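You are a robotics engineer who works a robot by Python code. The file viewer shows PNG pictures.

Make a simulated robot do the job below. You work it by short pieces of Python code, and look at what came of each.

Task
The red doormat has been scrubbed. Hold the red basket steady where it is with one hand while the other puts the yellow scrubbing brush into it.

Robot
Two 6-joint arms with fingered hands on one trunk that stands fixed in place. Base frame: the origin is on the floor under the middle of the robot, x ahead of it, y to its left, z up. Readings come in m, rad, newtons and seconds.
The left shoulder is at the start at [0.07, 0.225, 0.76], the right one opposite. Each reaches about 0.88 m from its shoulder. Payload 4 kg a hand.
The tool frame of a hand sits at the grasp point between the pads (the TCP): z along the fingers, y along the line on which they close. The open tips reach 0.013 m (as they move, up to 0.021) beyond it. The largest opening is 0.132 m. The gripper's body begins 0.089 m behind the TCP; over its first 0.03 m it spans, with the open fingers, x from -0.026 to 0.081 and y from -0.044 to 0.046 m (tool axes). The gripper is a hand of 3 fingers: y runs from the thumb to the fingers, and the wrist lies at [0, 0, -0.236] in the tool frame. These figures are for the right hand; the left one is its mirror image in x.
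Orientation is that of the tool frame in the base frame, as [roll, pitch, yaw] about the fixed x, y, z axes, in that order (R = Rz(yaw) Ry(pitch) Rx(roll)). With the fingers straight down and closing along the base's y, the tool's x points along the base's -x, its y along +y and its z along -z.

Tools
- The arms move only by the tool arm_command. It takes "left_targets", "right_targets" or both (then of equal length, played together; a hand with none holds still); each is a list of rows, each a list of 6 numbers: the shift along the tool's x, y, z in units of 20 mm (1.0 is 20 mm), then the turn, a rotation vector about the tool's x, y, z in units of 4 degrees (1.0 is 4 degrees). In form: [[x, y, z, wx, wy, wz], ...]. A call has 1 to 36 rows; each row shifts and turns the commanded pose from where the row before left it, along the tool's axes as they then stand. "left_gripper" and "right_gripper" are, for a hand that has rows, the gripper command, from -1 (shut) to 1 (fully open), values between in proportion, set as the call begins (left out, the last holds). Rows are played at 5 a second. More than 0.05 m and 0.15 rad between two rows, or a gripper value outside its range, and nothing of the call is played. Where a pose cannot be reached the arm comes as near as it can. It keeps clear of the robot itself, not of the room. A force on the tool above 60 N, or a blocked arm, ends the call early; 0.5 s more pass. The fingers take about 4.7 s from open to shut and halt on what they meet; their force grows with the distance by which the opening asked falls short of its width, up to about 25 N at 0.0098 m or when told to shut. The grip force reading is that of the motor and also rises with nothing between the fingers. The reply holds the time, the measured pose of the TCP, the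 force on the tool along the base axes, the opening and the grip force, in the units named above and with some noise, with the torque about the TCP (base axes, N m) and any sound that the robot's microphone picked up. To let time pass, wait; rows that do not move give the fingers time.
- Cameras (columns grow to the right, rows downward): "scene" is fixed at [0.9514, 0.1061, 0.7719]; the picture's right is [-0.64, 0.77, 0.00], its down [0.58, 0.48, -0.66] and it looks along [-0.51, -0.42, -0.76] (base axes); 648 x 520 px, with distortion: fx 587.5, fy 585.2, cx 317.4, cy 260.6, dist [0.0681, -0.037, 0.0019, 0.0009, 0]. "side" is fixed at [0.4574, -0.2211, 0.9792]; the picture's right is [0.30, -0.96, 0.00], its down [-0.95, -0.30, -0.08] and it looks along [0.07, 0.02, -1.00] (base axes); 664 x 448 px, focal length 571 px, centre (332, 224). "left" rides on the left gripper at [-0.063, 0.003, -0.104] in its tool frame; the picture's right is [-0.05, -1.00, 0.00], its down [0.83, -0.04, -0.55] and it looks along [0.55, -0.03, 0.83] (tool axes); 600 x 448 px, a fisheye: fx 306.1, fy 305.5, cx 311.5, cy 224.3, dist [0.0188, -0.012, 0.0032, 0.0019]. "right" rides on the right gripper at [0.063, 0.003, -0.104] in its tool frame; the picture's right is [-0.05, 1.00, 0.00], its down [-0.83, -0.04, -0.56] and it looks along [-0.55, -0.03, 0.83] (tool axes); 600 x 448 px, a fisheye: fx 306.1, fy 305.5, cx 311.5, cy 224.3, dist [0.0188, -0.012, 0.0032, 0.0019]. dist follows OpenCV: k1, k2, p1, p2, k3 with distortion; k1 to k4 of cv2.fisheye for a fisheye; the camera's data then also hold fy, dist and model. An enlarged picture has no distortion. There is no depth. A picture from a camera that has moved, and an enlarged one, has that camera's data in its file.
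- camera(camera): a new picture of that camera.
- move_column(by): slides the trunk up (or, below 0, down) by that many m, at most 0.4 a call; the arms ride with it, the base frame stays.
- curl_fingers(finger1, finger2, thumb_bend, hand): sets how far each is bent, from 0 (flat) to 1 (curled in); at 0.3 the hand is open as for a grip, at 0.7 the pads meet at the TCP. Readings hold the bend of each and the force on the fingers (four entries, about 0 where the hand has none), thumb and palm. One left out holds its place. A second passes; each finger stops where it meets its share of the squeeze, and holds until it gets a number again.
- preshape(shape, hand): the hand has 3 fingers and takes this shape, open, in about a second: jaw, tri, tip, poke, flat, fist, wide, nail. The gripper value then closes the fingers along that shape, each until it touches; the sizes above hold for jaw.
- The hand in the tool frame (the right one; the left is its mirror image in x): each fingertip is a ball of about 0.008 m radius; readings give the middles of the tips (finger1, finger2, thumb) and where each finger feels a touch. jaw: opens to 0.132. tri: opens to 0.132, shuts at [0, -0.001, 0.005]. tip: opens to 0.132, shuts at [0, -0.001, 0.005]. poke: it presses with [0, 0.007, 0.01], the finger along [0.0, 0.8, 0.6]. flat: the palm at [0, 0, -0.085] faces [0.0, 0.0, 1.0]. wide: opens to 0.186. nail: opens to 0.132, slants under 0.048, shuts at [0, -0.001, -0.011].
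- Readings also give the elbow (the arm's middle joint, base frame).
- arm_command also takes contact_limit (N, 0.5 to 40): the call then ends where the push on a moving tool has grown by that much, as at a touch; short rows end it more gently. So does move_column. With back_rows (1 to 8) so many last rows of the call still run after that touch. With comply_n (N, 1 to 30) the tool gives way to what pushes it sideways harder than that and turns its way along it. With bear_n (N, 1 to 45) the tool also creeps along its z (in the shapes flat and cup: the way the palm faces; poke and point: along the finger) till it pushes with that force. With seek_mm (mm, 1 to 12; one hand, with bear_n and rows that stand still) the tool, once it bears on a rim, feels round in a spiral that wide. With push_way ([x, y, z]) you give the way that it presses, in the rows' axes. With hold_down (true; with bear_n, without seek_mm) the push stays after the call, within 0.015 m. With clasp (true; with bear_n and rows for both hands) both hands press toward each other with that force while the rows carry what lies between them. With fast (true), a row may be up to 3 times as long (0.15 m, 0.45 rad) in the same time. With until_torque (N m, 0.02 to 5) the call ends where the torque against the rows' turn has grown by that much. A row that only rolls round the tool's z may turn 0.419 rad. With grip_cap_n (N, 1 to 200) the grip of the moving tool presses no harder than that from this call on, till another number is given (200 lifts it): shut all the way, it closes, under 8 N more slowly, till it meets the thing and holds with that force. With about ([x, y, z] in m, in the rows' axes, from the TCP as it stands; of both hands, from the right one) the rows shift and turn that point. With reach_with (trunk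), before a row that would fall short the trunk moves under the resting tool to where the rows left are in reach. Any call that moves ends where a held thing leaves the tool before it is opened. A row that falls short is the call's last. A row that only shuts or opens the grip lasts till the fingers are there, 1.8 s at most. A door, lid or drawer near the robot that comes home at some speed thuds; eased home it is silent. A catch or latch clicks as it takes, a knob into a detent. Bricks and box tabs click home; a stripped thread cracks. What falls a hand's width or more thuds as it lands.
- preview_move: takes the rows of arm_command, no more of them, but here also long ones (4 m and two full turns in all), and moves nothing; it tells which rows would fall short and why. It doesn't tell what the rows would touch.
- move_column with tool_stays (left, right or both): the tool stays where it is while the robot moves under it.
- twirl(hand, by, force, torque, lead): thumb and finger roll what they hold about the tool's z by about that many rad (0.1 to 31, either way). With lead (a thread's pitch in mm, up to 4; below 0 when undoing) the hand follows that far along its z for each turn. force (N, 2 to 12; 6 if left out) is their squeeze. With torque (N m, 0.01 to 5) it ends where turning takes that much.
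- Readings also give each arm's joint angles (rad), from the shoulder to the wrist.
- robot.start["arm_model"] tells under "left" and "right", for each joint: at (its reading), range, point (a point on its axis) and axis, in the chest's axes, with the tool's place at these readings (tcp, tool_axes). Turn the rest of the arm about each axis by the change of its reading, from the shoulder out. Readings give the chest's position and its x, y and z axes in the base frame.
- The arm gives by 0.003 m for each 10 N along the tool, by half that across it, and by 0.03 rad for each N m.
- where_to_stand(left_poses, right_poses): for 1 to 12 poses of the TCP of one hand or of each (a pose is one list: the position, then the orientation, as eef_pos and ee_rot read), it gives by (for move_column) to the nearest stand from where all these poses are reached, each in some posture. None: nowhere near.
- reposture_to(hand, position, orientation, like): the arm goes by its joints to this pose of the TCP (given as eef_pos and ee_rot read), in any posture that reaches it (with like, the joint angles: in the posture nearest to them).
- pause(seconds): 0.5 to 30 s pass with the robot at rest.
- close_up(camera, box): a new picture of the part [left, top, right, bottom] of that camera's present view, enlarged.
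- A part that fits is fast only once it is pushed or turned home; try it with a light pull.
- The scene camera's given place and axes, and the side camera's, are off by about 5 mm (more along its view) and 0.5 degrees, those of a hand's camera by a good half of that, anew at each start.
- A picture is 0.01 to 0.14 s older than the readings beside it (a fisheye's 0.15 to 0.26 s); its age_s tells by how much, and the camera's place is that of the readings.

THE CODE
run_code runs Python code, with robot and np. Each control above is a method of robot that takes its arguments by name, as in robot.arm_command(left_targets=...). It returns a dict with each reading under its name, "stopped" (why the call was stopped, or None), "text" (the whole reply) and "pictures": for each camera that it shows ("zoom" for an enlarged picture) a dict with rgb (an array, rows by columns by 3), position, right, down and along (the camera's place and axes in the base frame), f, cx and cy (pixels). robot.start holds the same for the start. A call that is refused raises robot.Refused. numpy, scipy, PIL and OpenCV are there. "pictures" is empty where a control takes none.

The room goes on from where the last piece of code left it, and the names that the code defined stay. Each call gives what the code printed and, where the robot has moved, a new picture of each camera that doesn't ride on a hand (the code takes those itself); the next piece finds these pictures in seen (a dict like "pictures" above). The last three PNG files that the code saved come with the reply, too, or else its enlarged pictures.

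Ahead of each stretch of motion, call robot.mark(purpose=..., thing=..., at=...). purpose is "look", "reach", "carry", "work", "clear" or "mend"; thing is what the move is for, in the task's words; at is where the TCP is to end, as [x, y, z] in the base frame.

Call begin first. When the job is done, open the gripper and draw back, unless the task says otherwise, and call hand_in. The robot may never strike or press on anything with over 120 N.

Request:
begin()

```text
The code runs in /workdir/runs/start0.
time: 0.0
left_eef_pos: [0.6243, 0.0079, 0.3944]
left_ee_rot: [3.136, 0.001, -3.138]
left_ft_force: [-0.3, 0.2, 0.2]
left_ft_torque: [-0.02, 0.01, -0.03]
left_opening: 0.1317
left_gripper_force: 0.1
left_shape: jaw
left_bend: [0.3, 0.3, 0.3]
left_finger forces: [0.0, 0.0, 0.0, 0.0, 0.0, 0.0]
left_fingertips: [[-0.0121, 0.0747, 0.0054], [0.0121, 0.0737, 0.0053], [-0.0002, -0.075, 0.0034]]
left_joint angles: [1.869, -0.422, 0.0, 0.949, 0.14, -0.885, 1.895]
left_elbow: [0.361, 0.092, 0.8189]
right_eef_pos: [0.463, -0.4478, 0.3379]
right_ee_rot: [3.139, 0.003, -3.139]
right_ft_force: [0.1, 0.1, -0.3]
right_ft_torque: [0.0, -0.03, 0.0]
right_opening: 0.1317
right_gripper_force: 0.0
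right_shape: jaw
right_bend: [0.3, 0.3, 0.3]
right_finger forces: [0.0, 0.0, 0.1, 0.0, 0.0, 0.1]
right_fingertips: [[0.0121, 0.0742, 0.0048], [-0.0122, 0.0736, 0.0051], [-0.0002, -0.0751, 0.0048]]
right_joint angles: [2.114, 0.763, 0.0, 1.66, -0.878, -0.459, -1.442]
right_elbow: [0.2839, -0.4482, 0.8553]
trunk travel left (down, up): [-0.293, 0.547]
chest position: [0.0149, 0.0002, 0.7603]
chest axes: [[0.9998, 0.0001, -0.0192], [-0.0001, 1.0, 0.0], [0.0192, 0.0, 0.9998]]
at 0 s; pictures: scene, side
```

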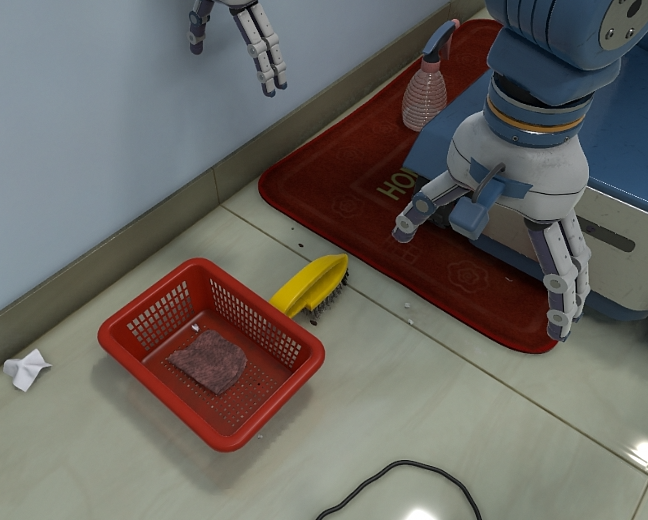

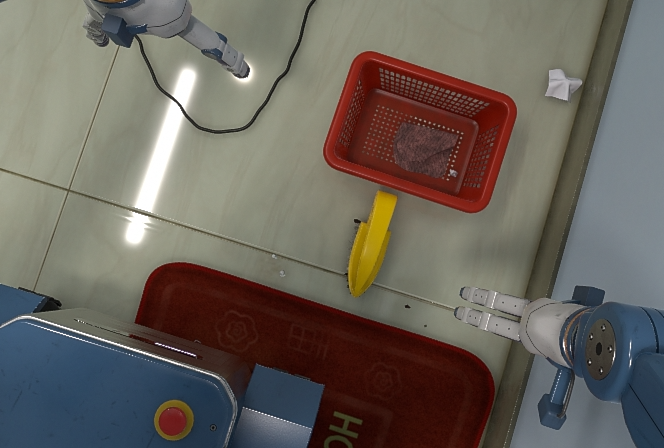

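```python
import json
from PIL import Image
s=robot.start
print({k:v for k,v in s.items() if k not in('pictures','text')})
for k,p in s['pictures'].items():
    print(k,{a:b for a,b in p.items() if a!='rgb'})
z1=robot.close_up(camera='side',box=[300,30,540,230])
z2=robot.close_up(camera='side',box=[310,175,440,305])
z3=robot.close_up(camera='scene',box=[250,230,370,340])
for i,z in enumerate([z1,z2,z3]):
    p=z['pictures']['zoom'];print({a:b for a,b in p.items() if a!='rgb'},p['rgb'].shape)
    Image.fromarray(p['rgb']).save(f'z{i}.png')
```

```text
{'stopped': None, 'time': 0.0, 'left_eef_pos': [0.6243, 0.0079, 0.3944], 'left_ee_rot': [3.136, 0.001, -3.138], 'left_ft_force': [-0.3, 0.2, 0.2], 'left_ft_torque': [-0.02, 0.01, -0.03], 'left_opening': 0.1317, 'left_gripper_force': 0.1, 'left_shape': 'jaw', 'left_bend': [0.3, 0.3, 0.3], 'left_finger forces': [0.0, 0.0, 0.0, 0.0, 0.0, 0.0], 'left_fingertips': [[-0.0121, 0.0747, 0.0054], [0.0121, 0.0737, 0.0053], [-0.0002, -0.075, 0.0034]], 'left_joint angles': [1.869, -0.422, 0.0, 0.949, 0.14, -0.885, 1.895], 'left_elbow': [0.361, 0.092, 0.8189], 'right_eef_pos': [0.463, -0.4478, 0.3379], 'right_ee_rot': [3.139, 0.003, -3.139], 'right_ft_force': [0.1, 0.1, -0.3], 'right_ft_torque': [0.0, -0.03, 0.0], 'right_opening': 0.1317, 'right_gripper_force': 0.0, 'right_shape': 'jaw', 'right_bend': [0.3, 0.3, 0.3], 'right_finger forces': [0.0, 0.0, 0.1, 0.0, 0.0, 0.1], 'right_fingertips': [[0.0121, 0.0742, 0.0048], [-0.0122, 0.0736, 0.0051], [-0.0002, -0.0751, 0.0048]], 'right_joint angles': [2.114, 0.763, 0.0, 1.66, -0.878, -0.459, -1.442], 'right_elbow': [0.2839, -0.4482, 0.8553], 'trunk travel left (down, up)': [-0.293, 0.547], 'chest position': [0.0149, 0.0002, 0.7603], 'chest axes': [[0.9998, 0.0001, -0.0192], [-0.0001, 1.0, 0.0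], [0.0192, 0.0, 0.9998]], 'arm_model': {'left': {'at': [1.86907, -0.42237, 0.0, 0.94859, 0.14015, -0.88436, 1.89473], 'range': [[-1.15192, 2.96706], [-0.40143, 2.56563], [0.0, 0.0], [0.03491, 2.51327], [-2.86234, 2.86234], [-2.00713, 2.00713], [-3.00197, 3.00197]], 'point': [[0.0554, 0.155, 0.0014], [0.0554, 0.225, 0.0014], [0.1393, 0.1854, 0.029], [0.3443, 0.0928, 0.0648], [0.437, 0.0585, 0.0267], [0.6008, 0.0069, -0.1041], [0.6029, 0.0072, -0.159]], 'axis': [[0.0, -1.0, 0.0], [-0.3121, 0.0, 0.95], [0.0, 0.0, 0.0], [0.3895, 0.9121, 0.1279], [-0.7587, 0.239, 0.6061], [-0.3127, -0.9497, -0.017], [-0.0388, -0.0051, 0.9992]], 'slides': [False, False, False, False, False, False, False], 'tcp': [0.6099, 0.0082, -0.3403], 'tool_axes': [[-0.9992, -0.0054, -0.0388], [-0.0056, 1.0, 0.0049], [0.0388, 0.0051, -0.9992]]}, 'right': {'at': [2.11412, 0.76341, 0.0, 1.65981, -0.8786, -0.45972, -1.44094], 'range': [[-1.15192, 2.96706], [-0.40143, 2.56563], [0.0, 0.0], [0.03491, 2.51327], [-2.86234, 2.86234], [-2.00713, 2.00713], [-3.00197, 3.00197]], 'point': [[0.0554, -0.155, 0.0014], [0.0554, -0.225, 0.0014], [0.1146, -0.2919, 0.0387], [0.2686, -0.448, 0.1003], [0.3367, -0.4624, 0.0205], [0.4396, -0.4491, -0.1687], [0.4419, -0.449, -0.2237]], 'axis': [[0.0, -1.0, 0.0], [0.5333, 0.0, -0.846], [0.0, 0.0, 0.0], [0.5849, 0.7225, 0.3687], [0.4769, 0.0614, -0.8768], [0.1319, -0.9913, 0.0023], [0.0418, 0.0032, -0.9991]], 'slides': [False, False, False, False, False, False, False], 'tcp': [0.4495, -0.4484, -0.4049], 'tool_axes': [[-0.9991, -0.0024, -0.0418], [-0.0025, 1.0, 0.0031], [0.0418, 0.0032, -0.9991]]}}}
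scene {'position': array([0.9514, 0.1061, 0.7719]), 'right': array([-0.6355,  0.7721,  0.    ]), 'down': array([ 0.5833,  0.4801, -0.6552]), 'along': array([-0.5059, -0.4163, -0.7555]), 'f': 587.5, 'cx': 317.4, 'cy': 260.6, 'fy': 585.2, 'dist': array([ 0.0681, -0.037 ,  0.0019,  0.0009,  0.    ]), 'model': 'radial', 'age_s': 0.074}
right {'position': array([ 0.3999, -0.4446,  0.4406]), 'right': array([0.051 , 0.9987, 0.0039]), 'down': array([ 0.8292, -0.0445,  0.5571]), 'along': array([ 0.5566, -0.0252, -0.8304]), 'f': 306.1, 'cx': 311.5, 'cy': 224.3, 'fy': 305.5, 'dist': array([ 0.0188, -0.012 ,  0.0032,  0.0019]), 'model': 'fisheye', 'age_s': 0.208}
left {'position': array([0.6886, 0.0098, 0.4994]), 'right': array([ 0.0576, -0.9983, -0.0053]), 'down': array([-0.8308, -0.0508,  0.5542]), 'along': array([-0.5536, -0.0276, -0.8323]), 'f': 306.1, 'cx': 311.5, 'cy': 224.3, 'fy': 305.5, 'dist': array([ 0.0188, -0.012 ,  0.0032,  0.0019]), 'model': 'fisheye', 'age_s': 0.184}
side {'position': array([ 0.4574, -0.2211,  0.9792]), 'right': array([ 0.2963, -0.9551,  0.    ]), 'down': array([-0.9524, -0.2954, -0.0755]), 'along': array([ 0.0721,  0.0224, -0.9971]), 'f': 571.0, 'cx': 332.0, 'cy': 224.0, 'age_s': 0.089}
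{'position': array([ 0.4574, -0.2211,  0.9792]), 'right': array([ 0.2963, -0.9551,  0.    ]), 'down': array([-0.9524, -0.2954, -0.0755]), 'along': array([ 0.0721,  0.0224, -0.9971]), 'f': 1278.9, 'cx': 134.9, 'cy': 434.6, 'age_s': 0.089} (448, 664, 3)
{'position': array([ 0.4574, -0.2211,  0.9792]), 'right': array([ 0.2963, -0.9551,  0.    ]), 'down': array([-0.9524, -0.2954, -0.0755]), 'along': array([ 0.0721,  0.0224, -0.9971]), 'f': 1967.6, 'cx': 183.8, 'cy': 168.9, 'age_s': 0.089} (448, 664, 3)
{'position': array([0.9514, 0.1061, 0.7719]), 'right': array([-0.6355,  0.7721,  0.    ]), 'down': array([ 0.5833,  0.4801, -0.6552]), 'along': array([-0.5059, -0.4163, -0.7555]), 'f': 2767.2, 'cx': 358.7, 'cy': 144.7, 'age_s': 0.074} (520, 648, 3)
at 0 s; pictures: z0.png, z1.png, z2.png
```

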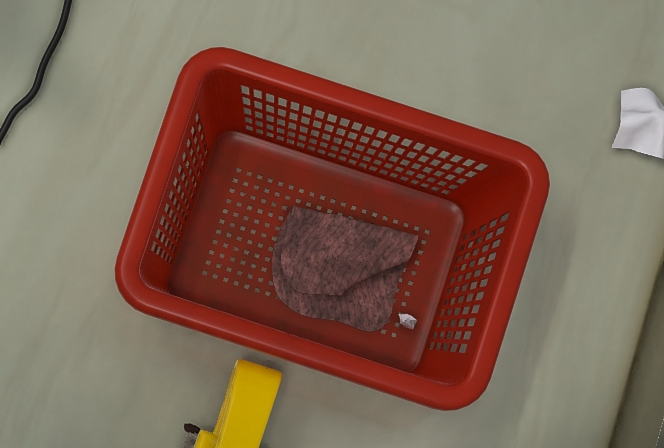

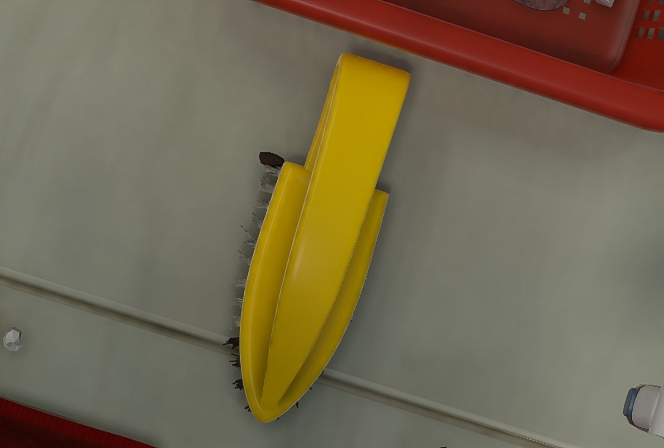

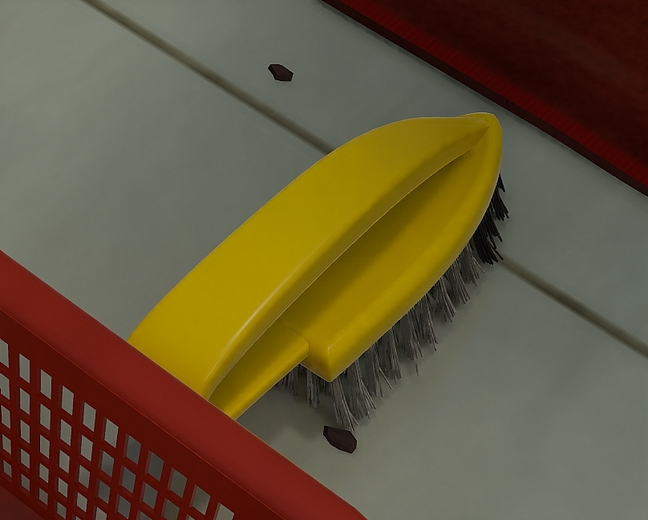

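```python
import cv2
Z={'sb':z1['pictures']['zoom'],'sbr':z2['pictures']['zoom'],'cbr':z3['pictures']['zoom']}
Z['cb']=robot.close_up(camera='scene',box=[80,245,340,460])['pictures']['zoom']
Z['R0']=robot.camera(camera='right')['pictures']['right']
Z['L0']=robot.camera(camera='left')['pictures']['left']
def up(p,name,k=2):
    im=Image.fromarray(p['rgb']); im.resize((im.width*k,im.height*k),Image.LANCZOS).save(name)
up(Z['cb'],'a.png');up(Z['R0'],'b.png');up(Z['L0'],'c.png')
print({a:b for a,b in Z['cb'].items() if a!='rgb'})
```

```text
{'position': array([0.9514, 0.1061, 0.7719]), 'right': array([-0.6355,  0.7721,  0.    ]), 'down': array([ 0.5833,  0.4801, -0.6552]), 'along': array([-0.5059, -0.4163, -0.7555]), 'f': 1426.6, 'cx': 582.1, 'cy': 37.9, 'age_s': 0.074}
at 0 s; pictures: a.png, b.png, c.png
```

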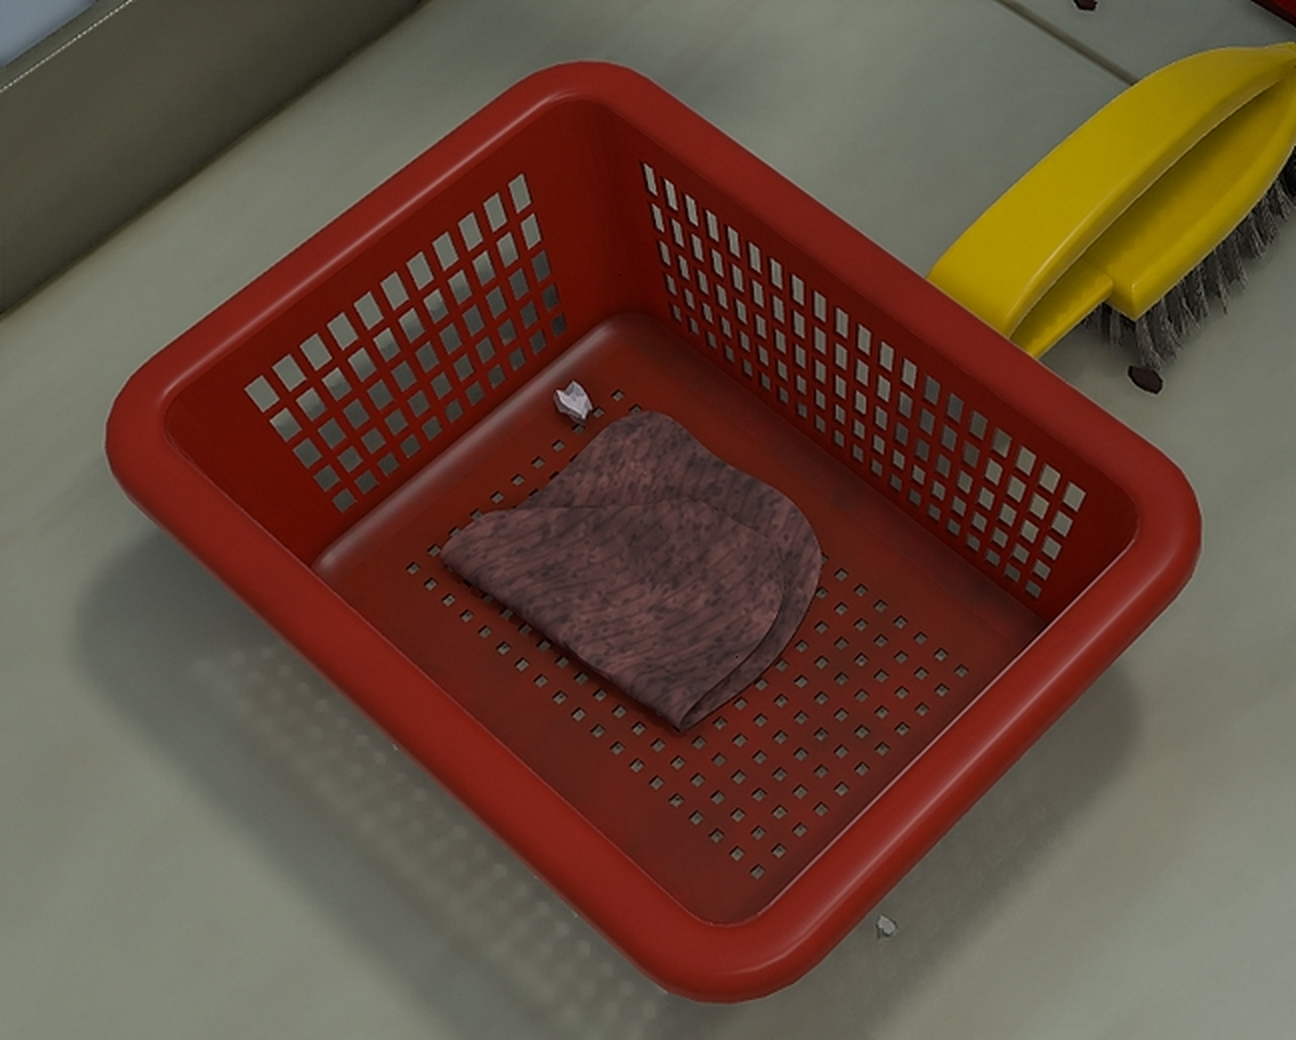

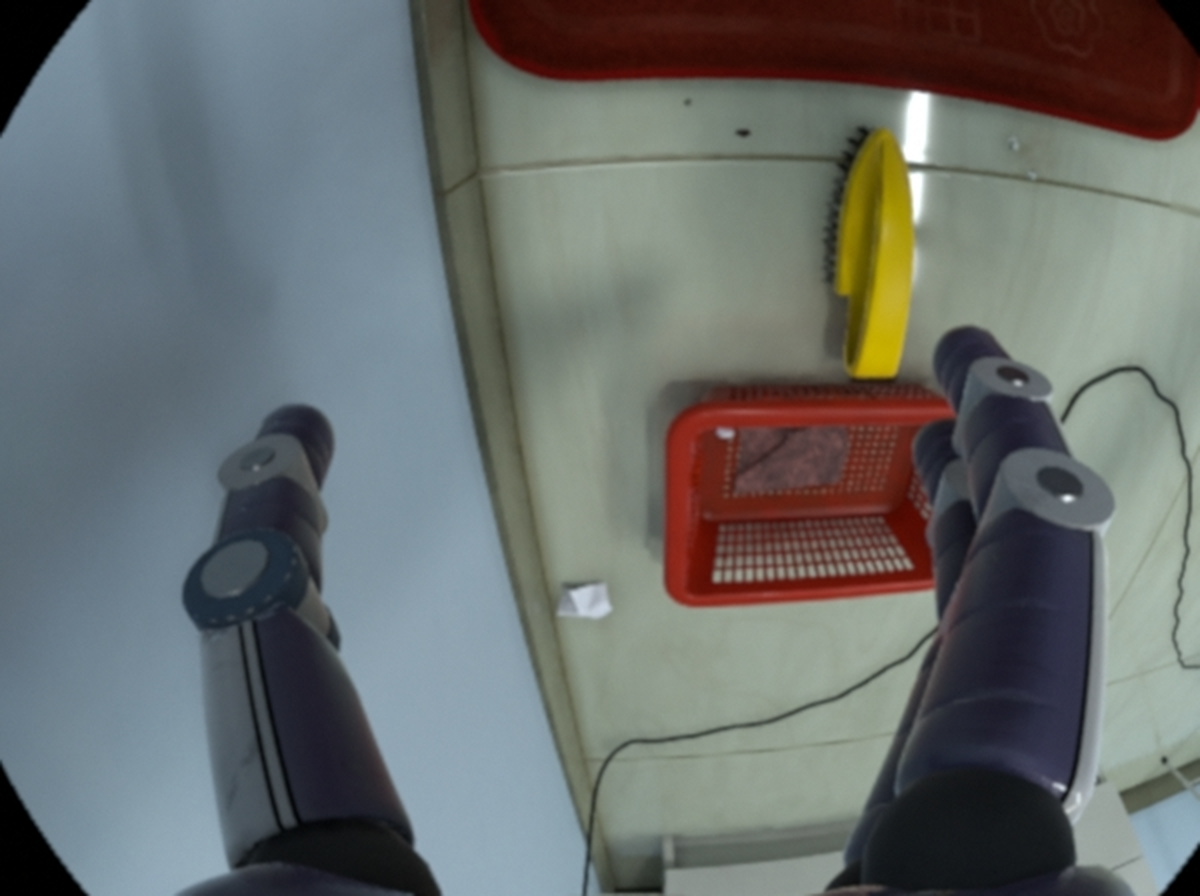

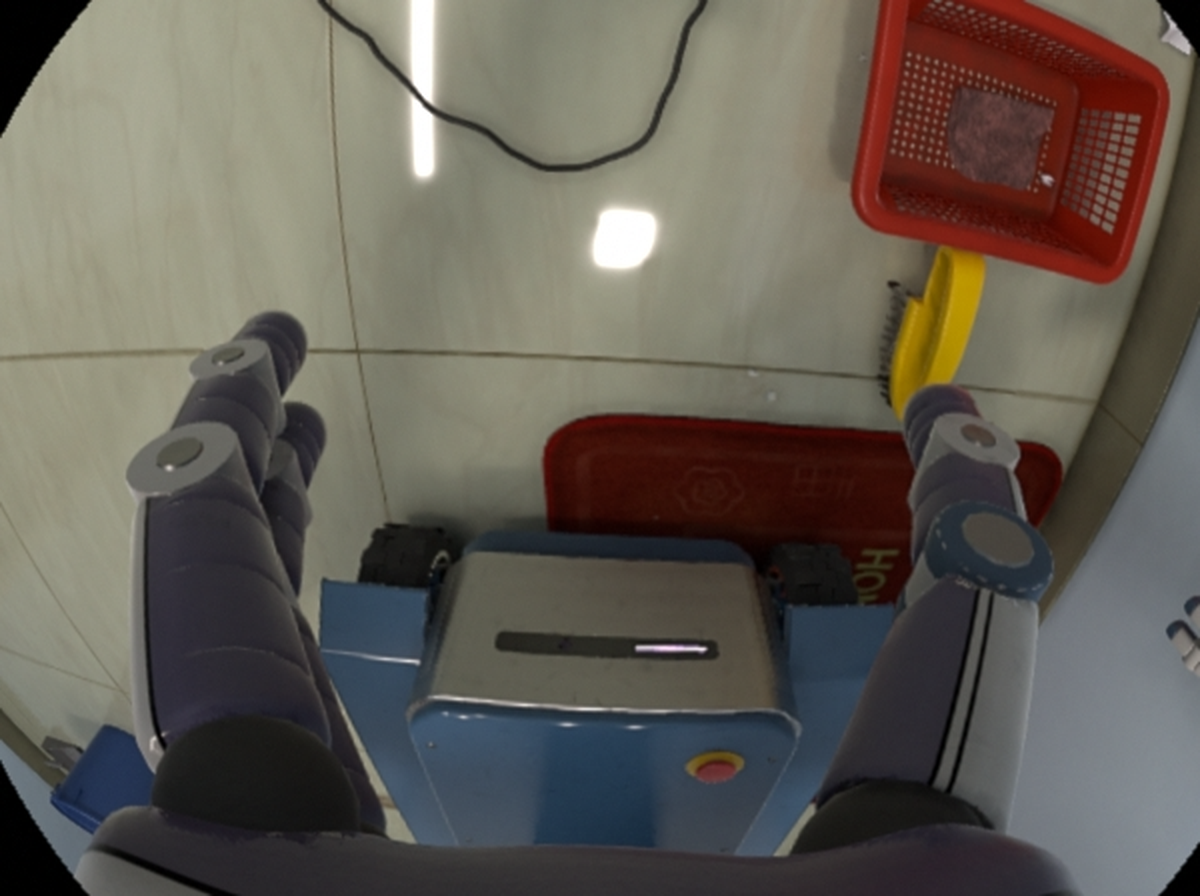

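```python
from scipy.spatial.transform import Rotation as Rot
from scipy.optimize import least_squares
def Rc(p): return np.array([p['right'],p['down'],p['along']],float)
def Kof(p): return np.array([[p['f'],0,p['cx']],[0,p.get('fy',p['f']),p['cy']],[0,0,1.]])
def ray(p,u,v):
    pt=np.array([[[u,v]]],float)
    m=p.get('model')
    if m=='fisheye': x=cv2.fisheye.undistortPoints(pt,Kof(p),np.array(p['dist'],float))[0,0]
    elif m=='radial': x=cv2.undistortPoints(pt,Kof(p),np.array(p['dist'],float))[0,0]
    else: x=[(u-p['cx'])/p['f'],(v-p['cy'])/p.get('fy',p['f'])]
    d=Rc(p).T@np.array([x[0],x[1],1.]); return np.array(p['position'],float),d/np.linalg.norm(d)
def proj(p,X):
    X=np.atleast_2d(X).astype(float); c=(X-p['position'])@Rc(p).T
    m=p.get('model')
    if m=='fisheye': return cv2.fisheye.projectPoints(c[None],np.zeros(3),np.zeros(3),Kof(p),np.array(p['dist'],float))[0][0]
    return cv2.projectPoints(c,np.zeros(3),np.zeros(3),Kof(p),np.array(p['dist'],float) if m=='radial' else None)[0][:,0]
def onz(p,u,v,z):
    o,d=ray(p,u,v); return o+d*(z-o[2])/d[2]
def tri(*obs):
    A=np.zeros((3,3));b=np.zeros(3);rs=[ray(*o) for o in obs]
    for o,d in rs:
        M=np.eye(3)-np.outer(d,d);A+=M;b+=M@o
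    X=np.linalg.solve(A,b)
    return X.round(4),[round(float(np.linalg.norm(np.cross(X-o,d))),4) for o,d in rs]
np.set_printoptions(suppress=True,precision=4)
S=s['pictures']
print('crumb by brush',tri((Z['sbr'],271,159),(Z['cbr'],340,439)),onz(Z['sbr'],271,159,0.002),onz(Z['cbr'],340,439,0.002),onz(Z['L0'],893/2,285/2,0.002))
print('crumb2',tri((S['side'],408,307),(Z['cbr'],280,72),(Z['R0'],743/2,132/2)))
print('paper in basket',tri((Z['sb'],407,321),(Z['cb'],573/2,401/2)),tri((Z['sb'],407,321),(Z['cb'],573/2,401/2),(Z['L0'],1047/2,180/2),(Z['R0'],725/2,433/2)))
print('brush tip',tri((Z['sbr'],266,419),(Z['cbr'],492,116)),tri((Z['sbr'],266,419),(Z['cbr'],492,116),(Z['R0'],883/2,130/2)))
print('brush base corner +y',tri((Z['sbr'],286,163),(Z['cbr'],329,349)))
print('hole corner ',tri((Z['sb'],236,170),(Z['cb'],757/2,872/2)))
print('hole corner ',tri((Z['sb'],205,275),(Z['cb'],962/2,670/2)))
print('hole corner ',tri((Z['sb'],428,232),(Z['cb'],413/2,568/2)))
print('wall hole top far -y',tri((Z['sb'],506,216),(Z['cb'],262/2,393/2)))
print('wall hole top near -y',tri((Z['sb'],464,348),(Z['cb'],519/2,192/2)))
for z in (0.09,0.10,0.11,0.12):
    print(z,'side',[onz(Z['sb'],*q,z)[:2] for q in [(200,52),(541,155),(470,404),(121,293)]])
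    print(z,'scene',[onz(Z['cb'],q[0]/2,q[1]/2,z)[:2] for q in [(725,1002),(107,440),(590,62),(1201,530)]])
```

```text
crumb by brush (array([ 0.5446, -0.2382,  0.0071]), [0.0011, 0.0011]) [ 0.5457 -0.2392  0.002 ] [ 0.5413 -0.2395  0.002 ] [ 0.5477 -0.2368  0.002 ]
crumb2 (array([ 0.4321, -0.3621,  0.0083]), [0.0013, 0.0022, 0.002])
paper in basket (array([ 0.6709, -0.371 ,  0.0139]), [0.001, 0.001]) (array([ 0.6731, -0.3706,  0.0125]), [0.0018, 0.003, 0.0038, 0.0025])
brush tip (array([ 0.4222, -0.2709,  0.0403]), [0.0019, 0.0019]) (array([ 0.4233, -0.2716,  0.0397]), [0.0009, 0.0032, 0.0027])
brush base corner +y (array([ 0.5413, -0.245 ,  0.0482]), [0.0009, 0.0009])
hole corner  (array([ 0.7464, -0.213 ,  0.0094]), [0.0002, 0.0002])
hole corner  (array([ 0.6608, -0.2133,  0.0064]), [0.0012, 0.0012])
hole corner  (array([ 0.743 , -0.3674,  0.0082]), [0.0016, 0.0016])
wall hole top far -y (array([ 0.7505, -0.4069,  0.0749]), [0.0023, 0.0023])
wall hole top near -y (array([ 0.6504, -0.4052,  0.0742]), [0.0018, 0.0018])
0.09 side [array([ 0.7969, -0.1644]), array([ 0.7969, -0.4172]), array([ 0.6115, -0.4184]), array([ 0.6142, -0.1622])]
0.09 scene [array([ 0.7974, -0.161 ]), array([ 0.7921, -0.4149]), array([ 0.6062, -0.4142]), array([ 0.6173, -0.1556])]
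0.1 side [array([ 0.7931, -0.165 ]), array([ 0.7931, -0.415 ]), array([ 0.6098, -0.4161]), array([ 0.6124, -0.1629])]
0.1 scene [array([ 0.7996, -0.1571]), array([ 0.7945, -0.4072]), array([ 0.6113, -0.4065]), array([ 0.6222, -0.1517])]
0.11 side [array([ 0.7893, -0.1657]), array([ 0.7893, -0.4128]), array([ 0.6081, -0.4139]), array([ 0.6107, -0.1635])]
0.11 scene [array([ 0.8019, -0.1532]), array([ 0.7968, -0.3996]), array([ 0.6163, -0.3989]), array([ 0.6271, -0.1479])]
0.12 side [array([ 0.7855, -0.1663]), array([ 0.7855, -0.4106]), array([ 0.6063, -0.4117]), array([ 0.6089, -0.1642])]
0.12 scene [array([ 0.8041, -0.1493]), array([ 0.7992, -0.392 ]), array([ 0.6214, -0.3913]), array([ 0.632, -0.144])]
at 0 s; pictures: none, as the robot has not moved
```

```python
def redcontour(p,seed):
    im=p['rgb'].astype(float); r,g,b=im[...,0],im[...,1],im[...,2]
    m=((r>1.6*g)&(r>1.5*b)&(r>35)).astype(np.uint8)
    m=cv2.morphologyEx(m,cv2.MORPH_CLOSE,np.ones((3,3),np.uint8))
    cs,_=cv2.findContours(m,cv2.RETR_EXTERNAL,cv2.CHAIN_APPROX_NONE)
    for c in cs:
        if cv2.pointPolygonTest(c,seed,False)>0: return c[:,0].astype(float)
C={'sb':redcontour(Z['sb'],(330,230)),'cb':redcontour(Z['cb'],(320,260)),'L0':redcontour(Z['L0'],(500,60)),'R0':redcontour(Z['R0'],(400,250))}
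def sd(P,q):
    cx,cy,th,a,b,r=q
    d=P[:,:2]-[cx,cy];c,s_=np.cos(th),np.sin(th)
    u=np.abs(np.c_[d[:,0]*c+d[:,1]*s_,-d[:,0]*s_+d[:,1]*c])-[a-r,b-r]
    return np.linalg.norm(np.maximum(u,0),axis=1)+np.minimum(u.max(1),0)-r
RS={k:np.array([ray(Z[k],*q)[1] for q in C[k][::4] if q[1]>2]) for k in C}
def res(q,ks):
    o=[]
    for k in ks:
        P0=Z[k]['position'];D=RS[k];P=P0+D*((q[6]-P0[2])/D[:,2])[:,None];o.append(sd(P,q[:6]))
    return np.concatenate(o)
for ks in (['sb','cb'],['sb','cb','L0'],['sb','L0'],['sb','cb','L0','R0']):
    f=least_squares(res,[0.70,-0.29,0,0.1,0.135,0.025,0.09],args=(ks,),loss='cauchy',f_scale=0.002)
    print(ks,f.x,np.median(np.abs(f.fun)))
Z['rim']=robot.close_up(camera='scene',box=[215,325,335,460])['pictures']['zoom']
Z['Lb']=robot.close_up(camera='left',box=[410,80,530,215])['pictures']['zoom']
Z['Rb']=robot.close_up(camera='right',box=[370,50,500,220])['pictures']['zoom']
up(Z['rim'],'a.png');up(Z['Lb'],'b.png');up(Z['Rb'],'c.png')
```

```text
['sb', 'cb'] [ 0.7029 -0.2887 -0.0222  0.1     0.1384  0.0322  0.0909] 0.0005202376501269312
['sb', 'cb', 'L0'] [ 0.703  -0.2883 -0.0222  0.0999  0.1389  0.0333  0.0908] 0.0005920113267971691
['sb', 'L0'] [ 0.7067 -0.2914 -0.0206  0.1011  0.1393  0.0323  0.0791] 0.0003190009340719585
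['sb', 'cb', 'L0', 'R0'] [ 0.7029 -0.2886 -0.0224  0.1     0.1388  0.033   0.09  ] 0.0007921444241261316
at 0 s; pictures: a.png, b.png, c.png
```

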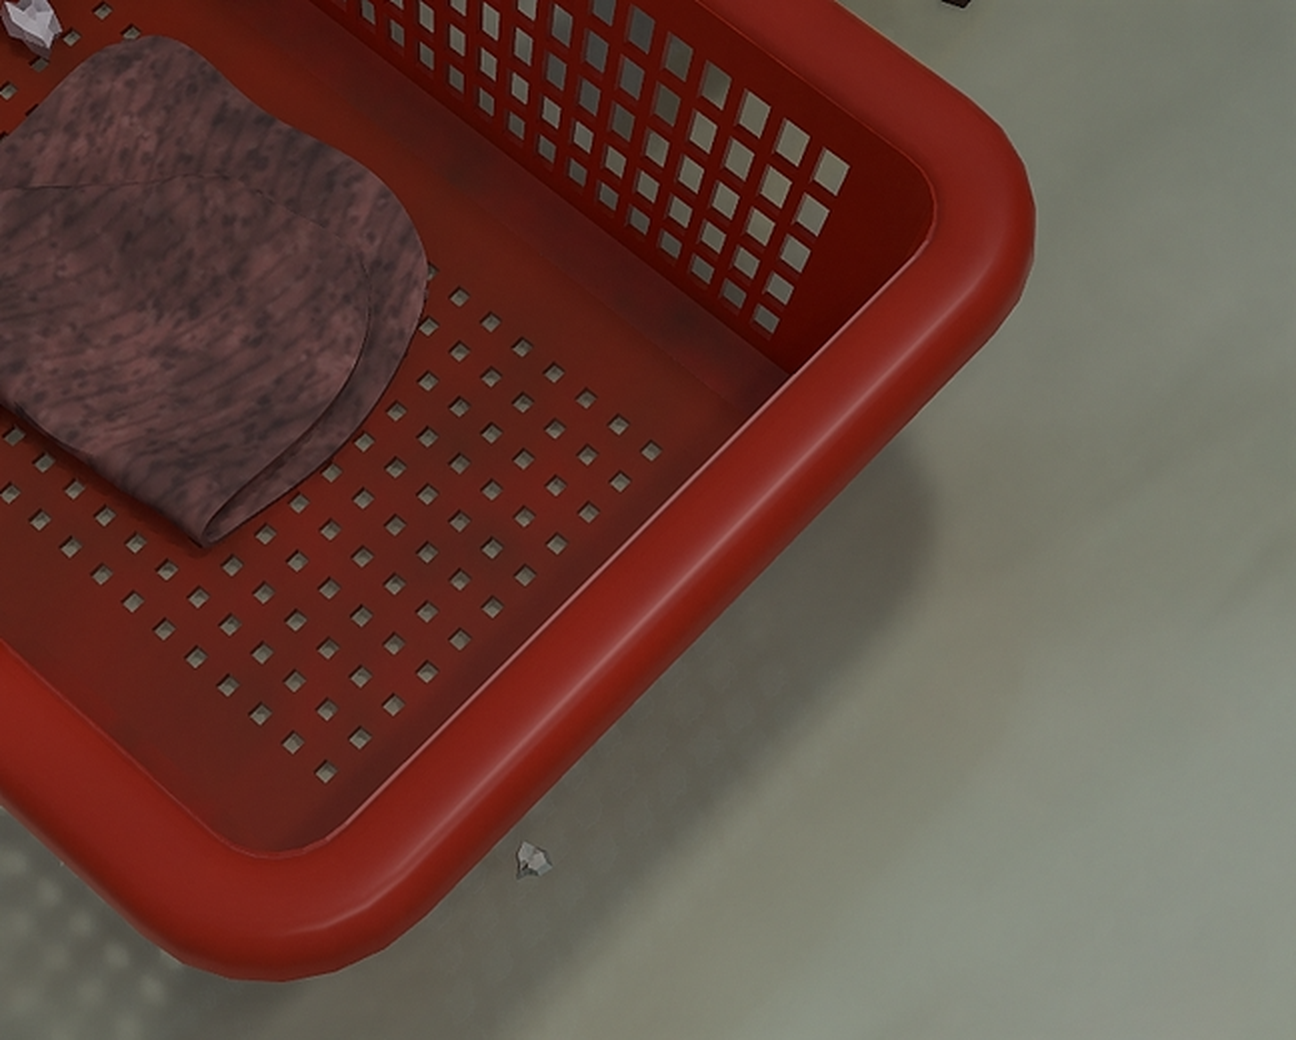

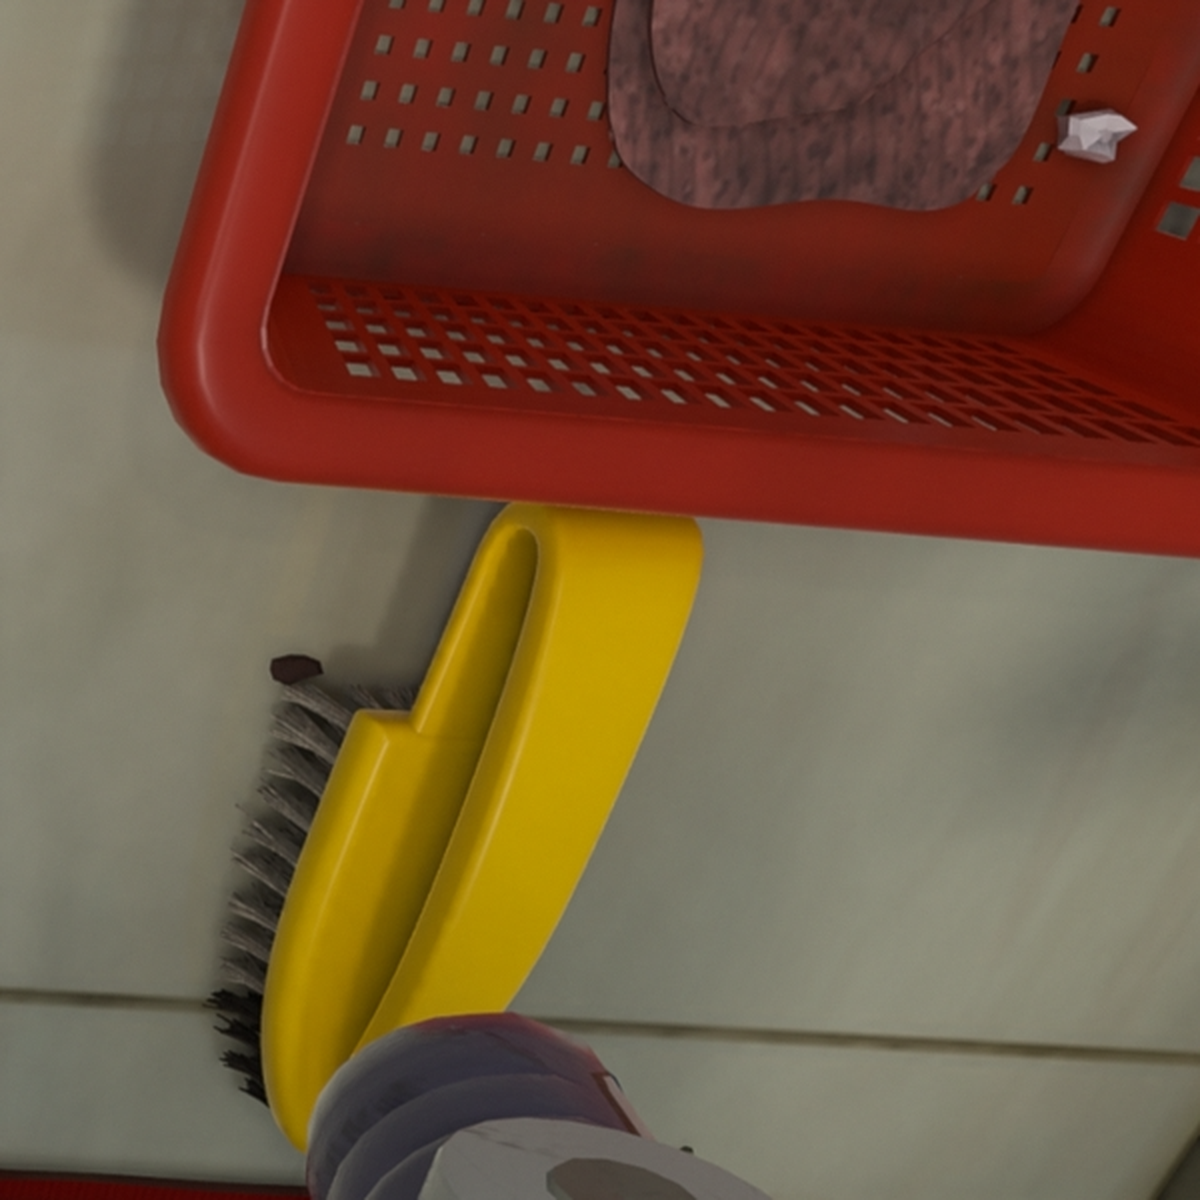

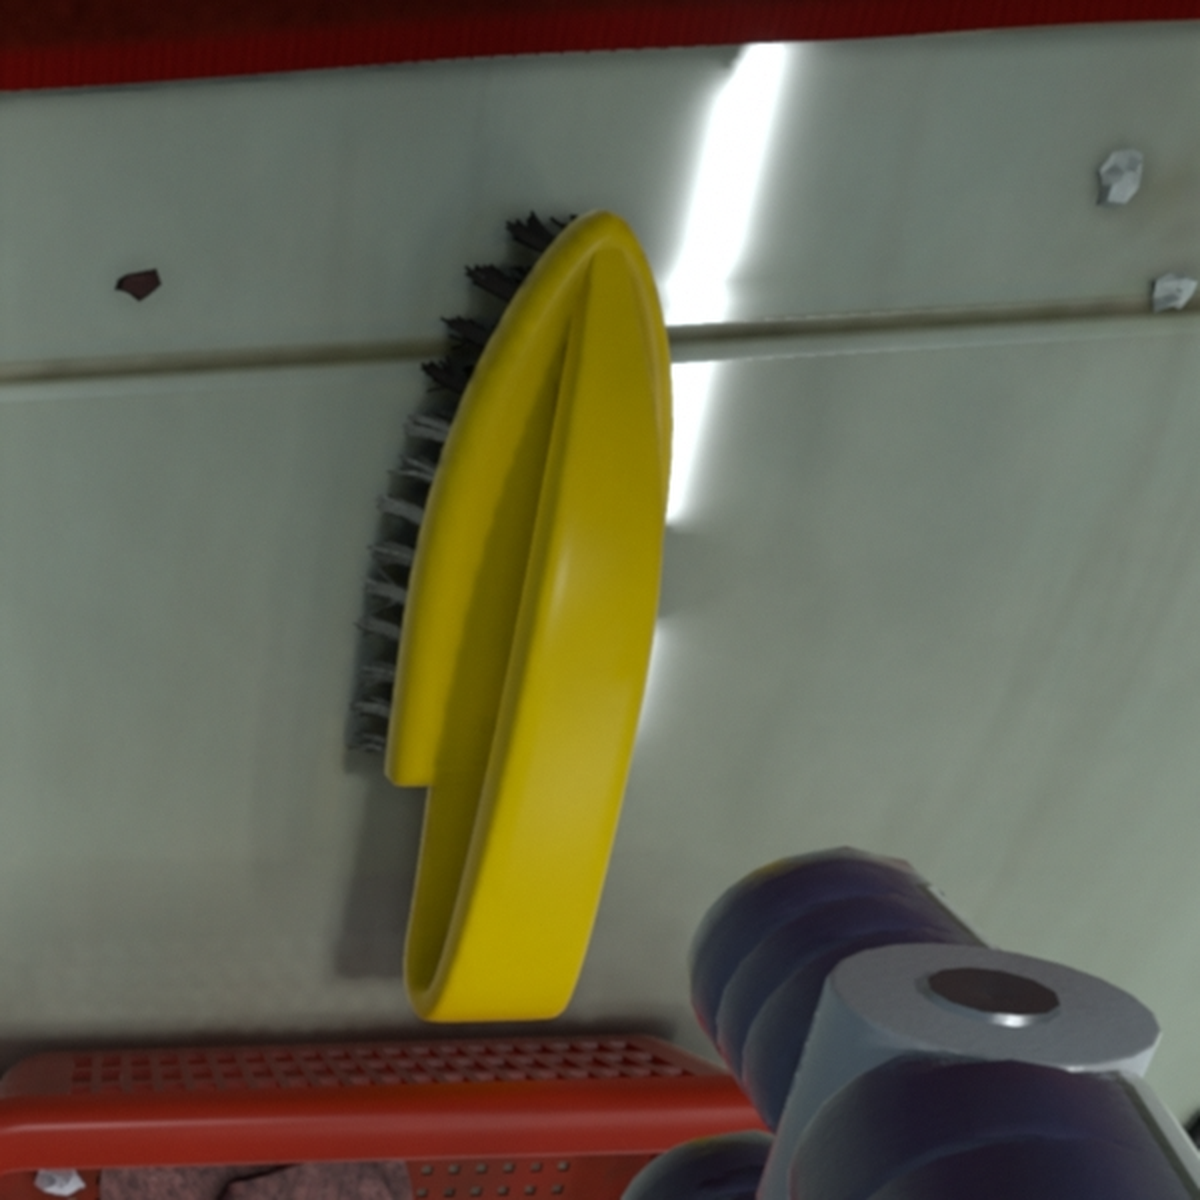

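```python
def dens(pl,n=40):
    pl=np.array(pl,float);return np.concatenate([np.linspace(pl[i],pl[i+1],n) for i in range(len(pl)-1)])
def curve(pa,A,pb,B):
    B=dens(B)
    for a in A:
        r=[tri((pa,*a),(pb,*b)) for b in B]
        i=int(np.argmin([x[1][0] for x in r]));print('  ',r[i])
Lp=np.array([(545,560),(540,610),(505,730),(470,840),(440,920),(400,1000)])/2
Lm=np.array([(703,550),(685,630),(640,745),(595,845),(550,935),(510,1005)])/2
Rp=np.array([(566,1010),(590,940),(620,810),(647,690),(661,580),(668,480),(660,390),(645,310)])/2
Rm=np.array([(432,1015),(460,940),(492,810),(520,690),(542,580),(558,480),(572,390),(588,310)])/2
print('+y edge');curve(Z['Lb'],Lp,Z['Rb'],Rp)
print('-y edge');curve(Z['Lb'],Lm,Z['Rb'],Rm)
Sp=[(341,60),(333,110),(312,180),(295,235),(280,290),(268,350)]
Cp=[(207,398),(225,358),(260,312),(310,262),(360,212),(410,172),(460,143)]
print('+y edge s/c');curve(Z['sbr'],Sp,Z['cbr'],Cp)
print('base corner +y top',tri((Z['Lb'],384/2,728/2),(Z['cbr'],329,349),(Z['sbr'],288,165)))
print('base corner +y bottom',tri((Z['Lb'],357/2,712/2),(Z['cbr'],330,381)))
print('base corner -y top',tri((Z['Rb'],402/2,783/2),(Z['sbr'],388,193)))
print('outline z .04');
for q in [(284,163),(262,225),(247,275),(240,330),(245,390),(266,422),(300,395),(335,350),(362,295),(378,245),(389,193)]: print(q,onz(Z['sbr'],*q,0.04))
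print('handle end',onz(Z['sbr'],342,54,0.055),onz(Z['sbr'],410,73,0.055))
print('wall base',[onz(S['side'],*q,0) for q in [(608,0),(560,170),(515,330)]],[onz(S['scene'],*q,0) for q in [(220,205),(0,365)]])
print('skirt top',tri((S['scene'],213,167),(Z['R0'],443/2,194/2)))
print('inner rim',[onz(Z['sb'],*q,0.097) for q in [(172,170),(370,112),(500,280),(300,338)]])
print('inner rim scene',[onz(Z['cb'],q[0]/2,q[1]/2,0.097) for q in [(950,725),(400,660),(380,245),(880,305)]])
print('cloth',[onz(Z['sb'],*q,0.012) for q in [(292,207),(418,235),(385,330),(280,295)]], tri((Z['sb'],292,207),(Z['cb'],682/2,728/2)))
print('floor corners',[onz(Z['sb'],*q,0.015) for q in [(226,130),(466,208),(412,372),(170,290)]])
```

```text
+y edge
   (array([ 0.592 , -0.2525,  0.0644]), [0.0, 0.0])
   (array([ 0.5823, -0.2535,  0.0679]), [0.0001, 0.0001])
   (array([ 0.5566, -0.2545,  0.0705]), [0.0, 0.0])
   (array([ 0.5312, -0.2555,  0.072 ]), [0.0, 0.0])
   (array([ 0.5113, -0.2561,  0.0719]), [0.0001, 0.0001])
   (array([ 0.4879, -0.2569,  0.0672]), [0.0, 0.0])
-y edge
   (array([ 0.5959, -0.2862,  0.0635]), [0.0001, 0.0001])
   (array([ 0.5802, -0.2862,  0.0687]), [0.0001, 0.0001])
   (array([ 0.5553, -0.2855,  0.0713]), [0.0001, 0.0001])
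   (array([ 0.5318, -0.2847,  0.0719]), [0.0001, 0.0001])
   (array([ 0.5088, -0.2838,  0.0713]), [0.0001, 0.0001])
   (array([ 0.4892, -0.2829,  0.0692]), [0.0001, 0.0001])
+y edge s/c
   (array([ 0.5922, -0.2537,  0.0683]), [0.0023, 0.0023])
   (array([ 0.5702, -0.2588,  0.0676]), [0.0, 0.0])
   (array([ 0.5356, -0.2589,  0.0735]), [0.0001, 0.0001])
   (array([ 0.5088, -0.2586,  0.0758]), [0.0, 0.0])
   (array([ 0.4828, -0.2596,  0.0707]), [0.0, 0.0])
   (array([ 0.4548, -0.2632,  0.0561]), [0.0001, 0.0001])
base corner +y top (array([ 0.5421, -0.2458,  0.0423]), [0.0047, 0.004, 0.0014])
base corner +y bottom (array([ 0.5511, -0.2341,  0.0479]), [0.0016, 0.0016])
base corner -y top (array([ 0.543 , -0.2965,  0.0439]), [0.0002, 0.0002])
outline z .04
(284, 163) [ 0.5422 -0.245   0.04  ]
(262, 225) [ 0.5107 -0.2436  0.04  ]
(247, 275) [ 0.4858 -0.2438  0.04  ]
(240, 330) [ 0.4598 -0.2483  0.04  ]
(245, 390) [ 0.4334 -0.2589  0.04  ]
(266, 422) [ 0.4219 -0.2729  0.04  ]
(300, 395) [ 0.4389 -0.2846  0.04  ]
(335, 350) [ 0.4641 -0.2942  0.04  ]
(362, 295) [ 0.4929 -0.2989  0.04  ]
(378, 245) [ 0.518  -0.2993  0.04  ]
(389, 193) [ 0.5434 -0.2972  0.04  ]
handle end [ 0.5985 -0.2557  0.055 ] [ 0.5994 -0.289   0.055 ]
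wall base [array([ 1.0535, -0.5484,  0.    ]), array([ 0.7348, -0.5485,  0.    ]), array([ 0.448, -0.549,  0.   ])] [array([ 0.4436, -0.5504,  0.    ]), array([ 0.8926, -0.5528,  0.    ])]
skirt top (array([ 0.4501, -0.5453,  0.1003]), [0.0016, 0.0016])
inner rim [array([ 0.707 , -0.1709,  0.097 ]), array([ 0.7883, -0.2921,  0.097 ]), array([ 0.7001, -0.4127,  0.097 ]), array([ 0.6196, -0.291 ,  0.097 ])]
inner rim scene [array([ 0.7086, -0.1662,  0.097 ]), array([ 0.7873, -0.292 ,  0.097 ]), array([ 0.6994, -0.4037,  0.097 ]), array([ 0.6209, -0.2736,  0.097 ])]
cloth [array([ 0.7307, -0.2627,  0.012 ]), array([ 0.7385, -0.3614,  0.012 ]), array([ 0.6604, -0.358 ,  0.012 ]), array([ 0.6625, -0.2736,  0.012 ])] (array([ 0.7297, -0.2617,  0.0126]), [0.0013, 0.0013])
floor corners [array([ 0.7726, -0.1968,  0.015 ]), array([ 0.7687, -0.3902,  0.015 ]), array([ 0.6349, -0.3862,  0.015 ]), array([ 0.6407, -0.1922,  0.015 ])]
at 0 s; pictures: none, as the robot has not moved
```

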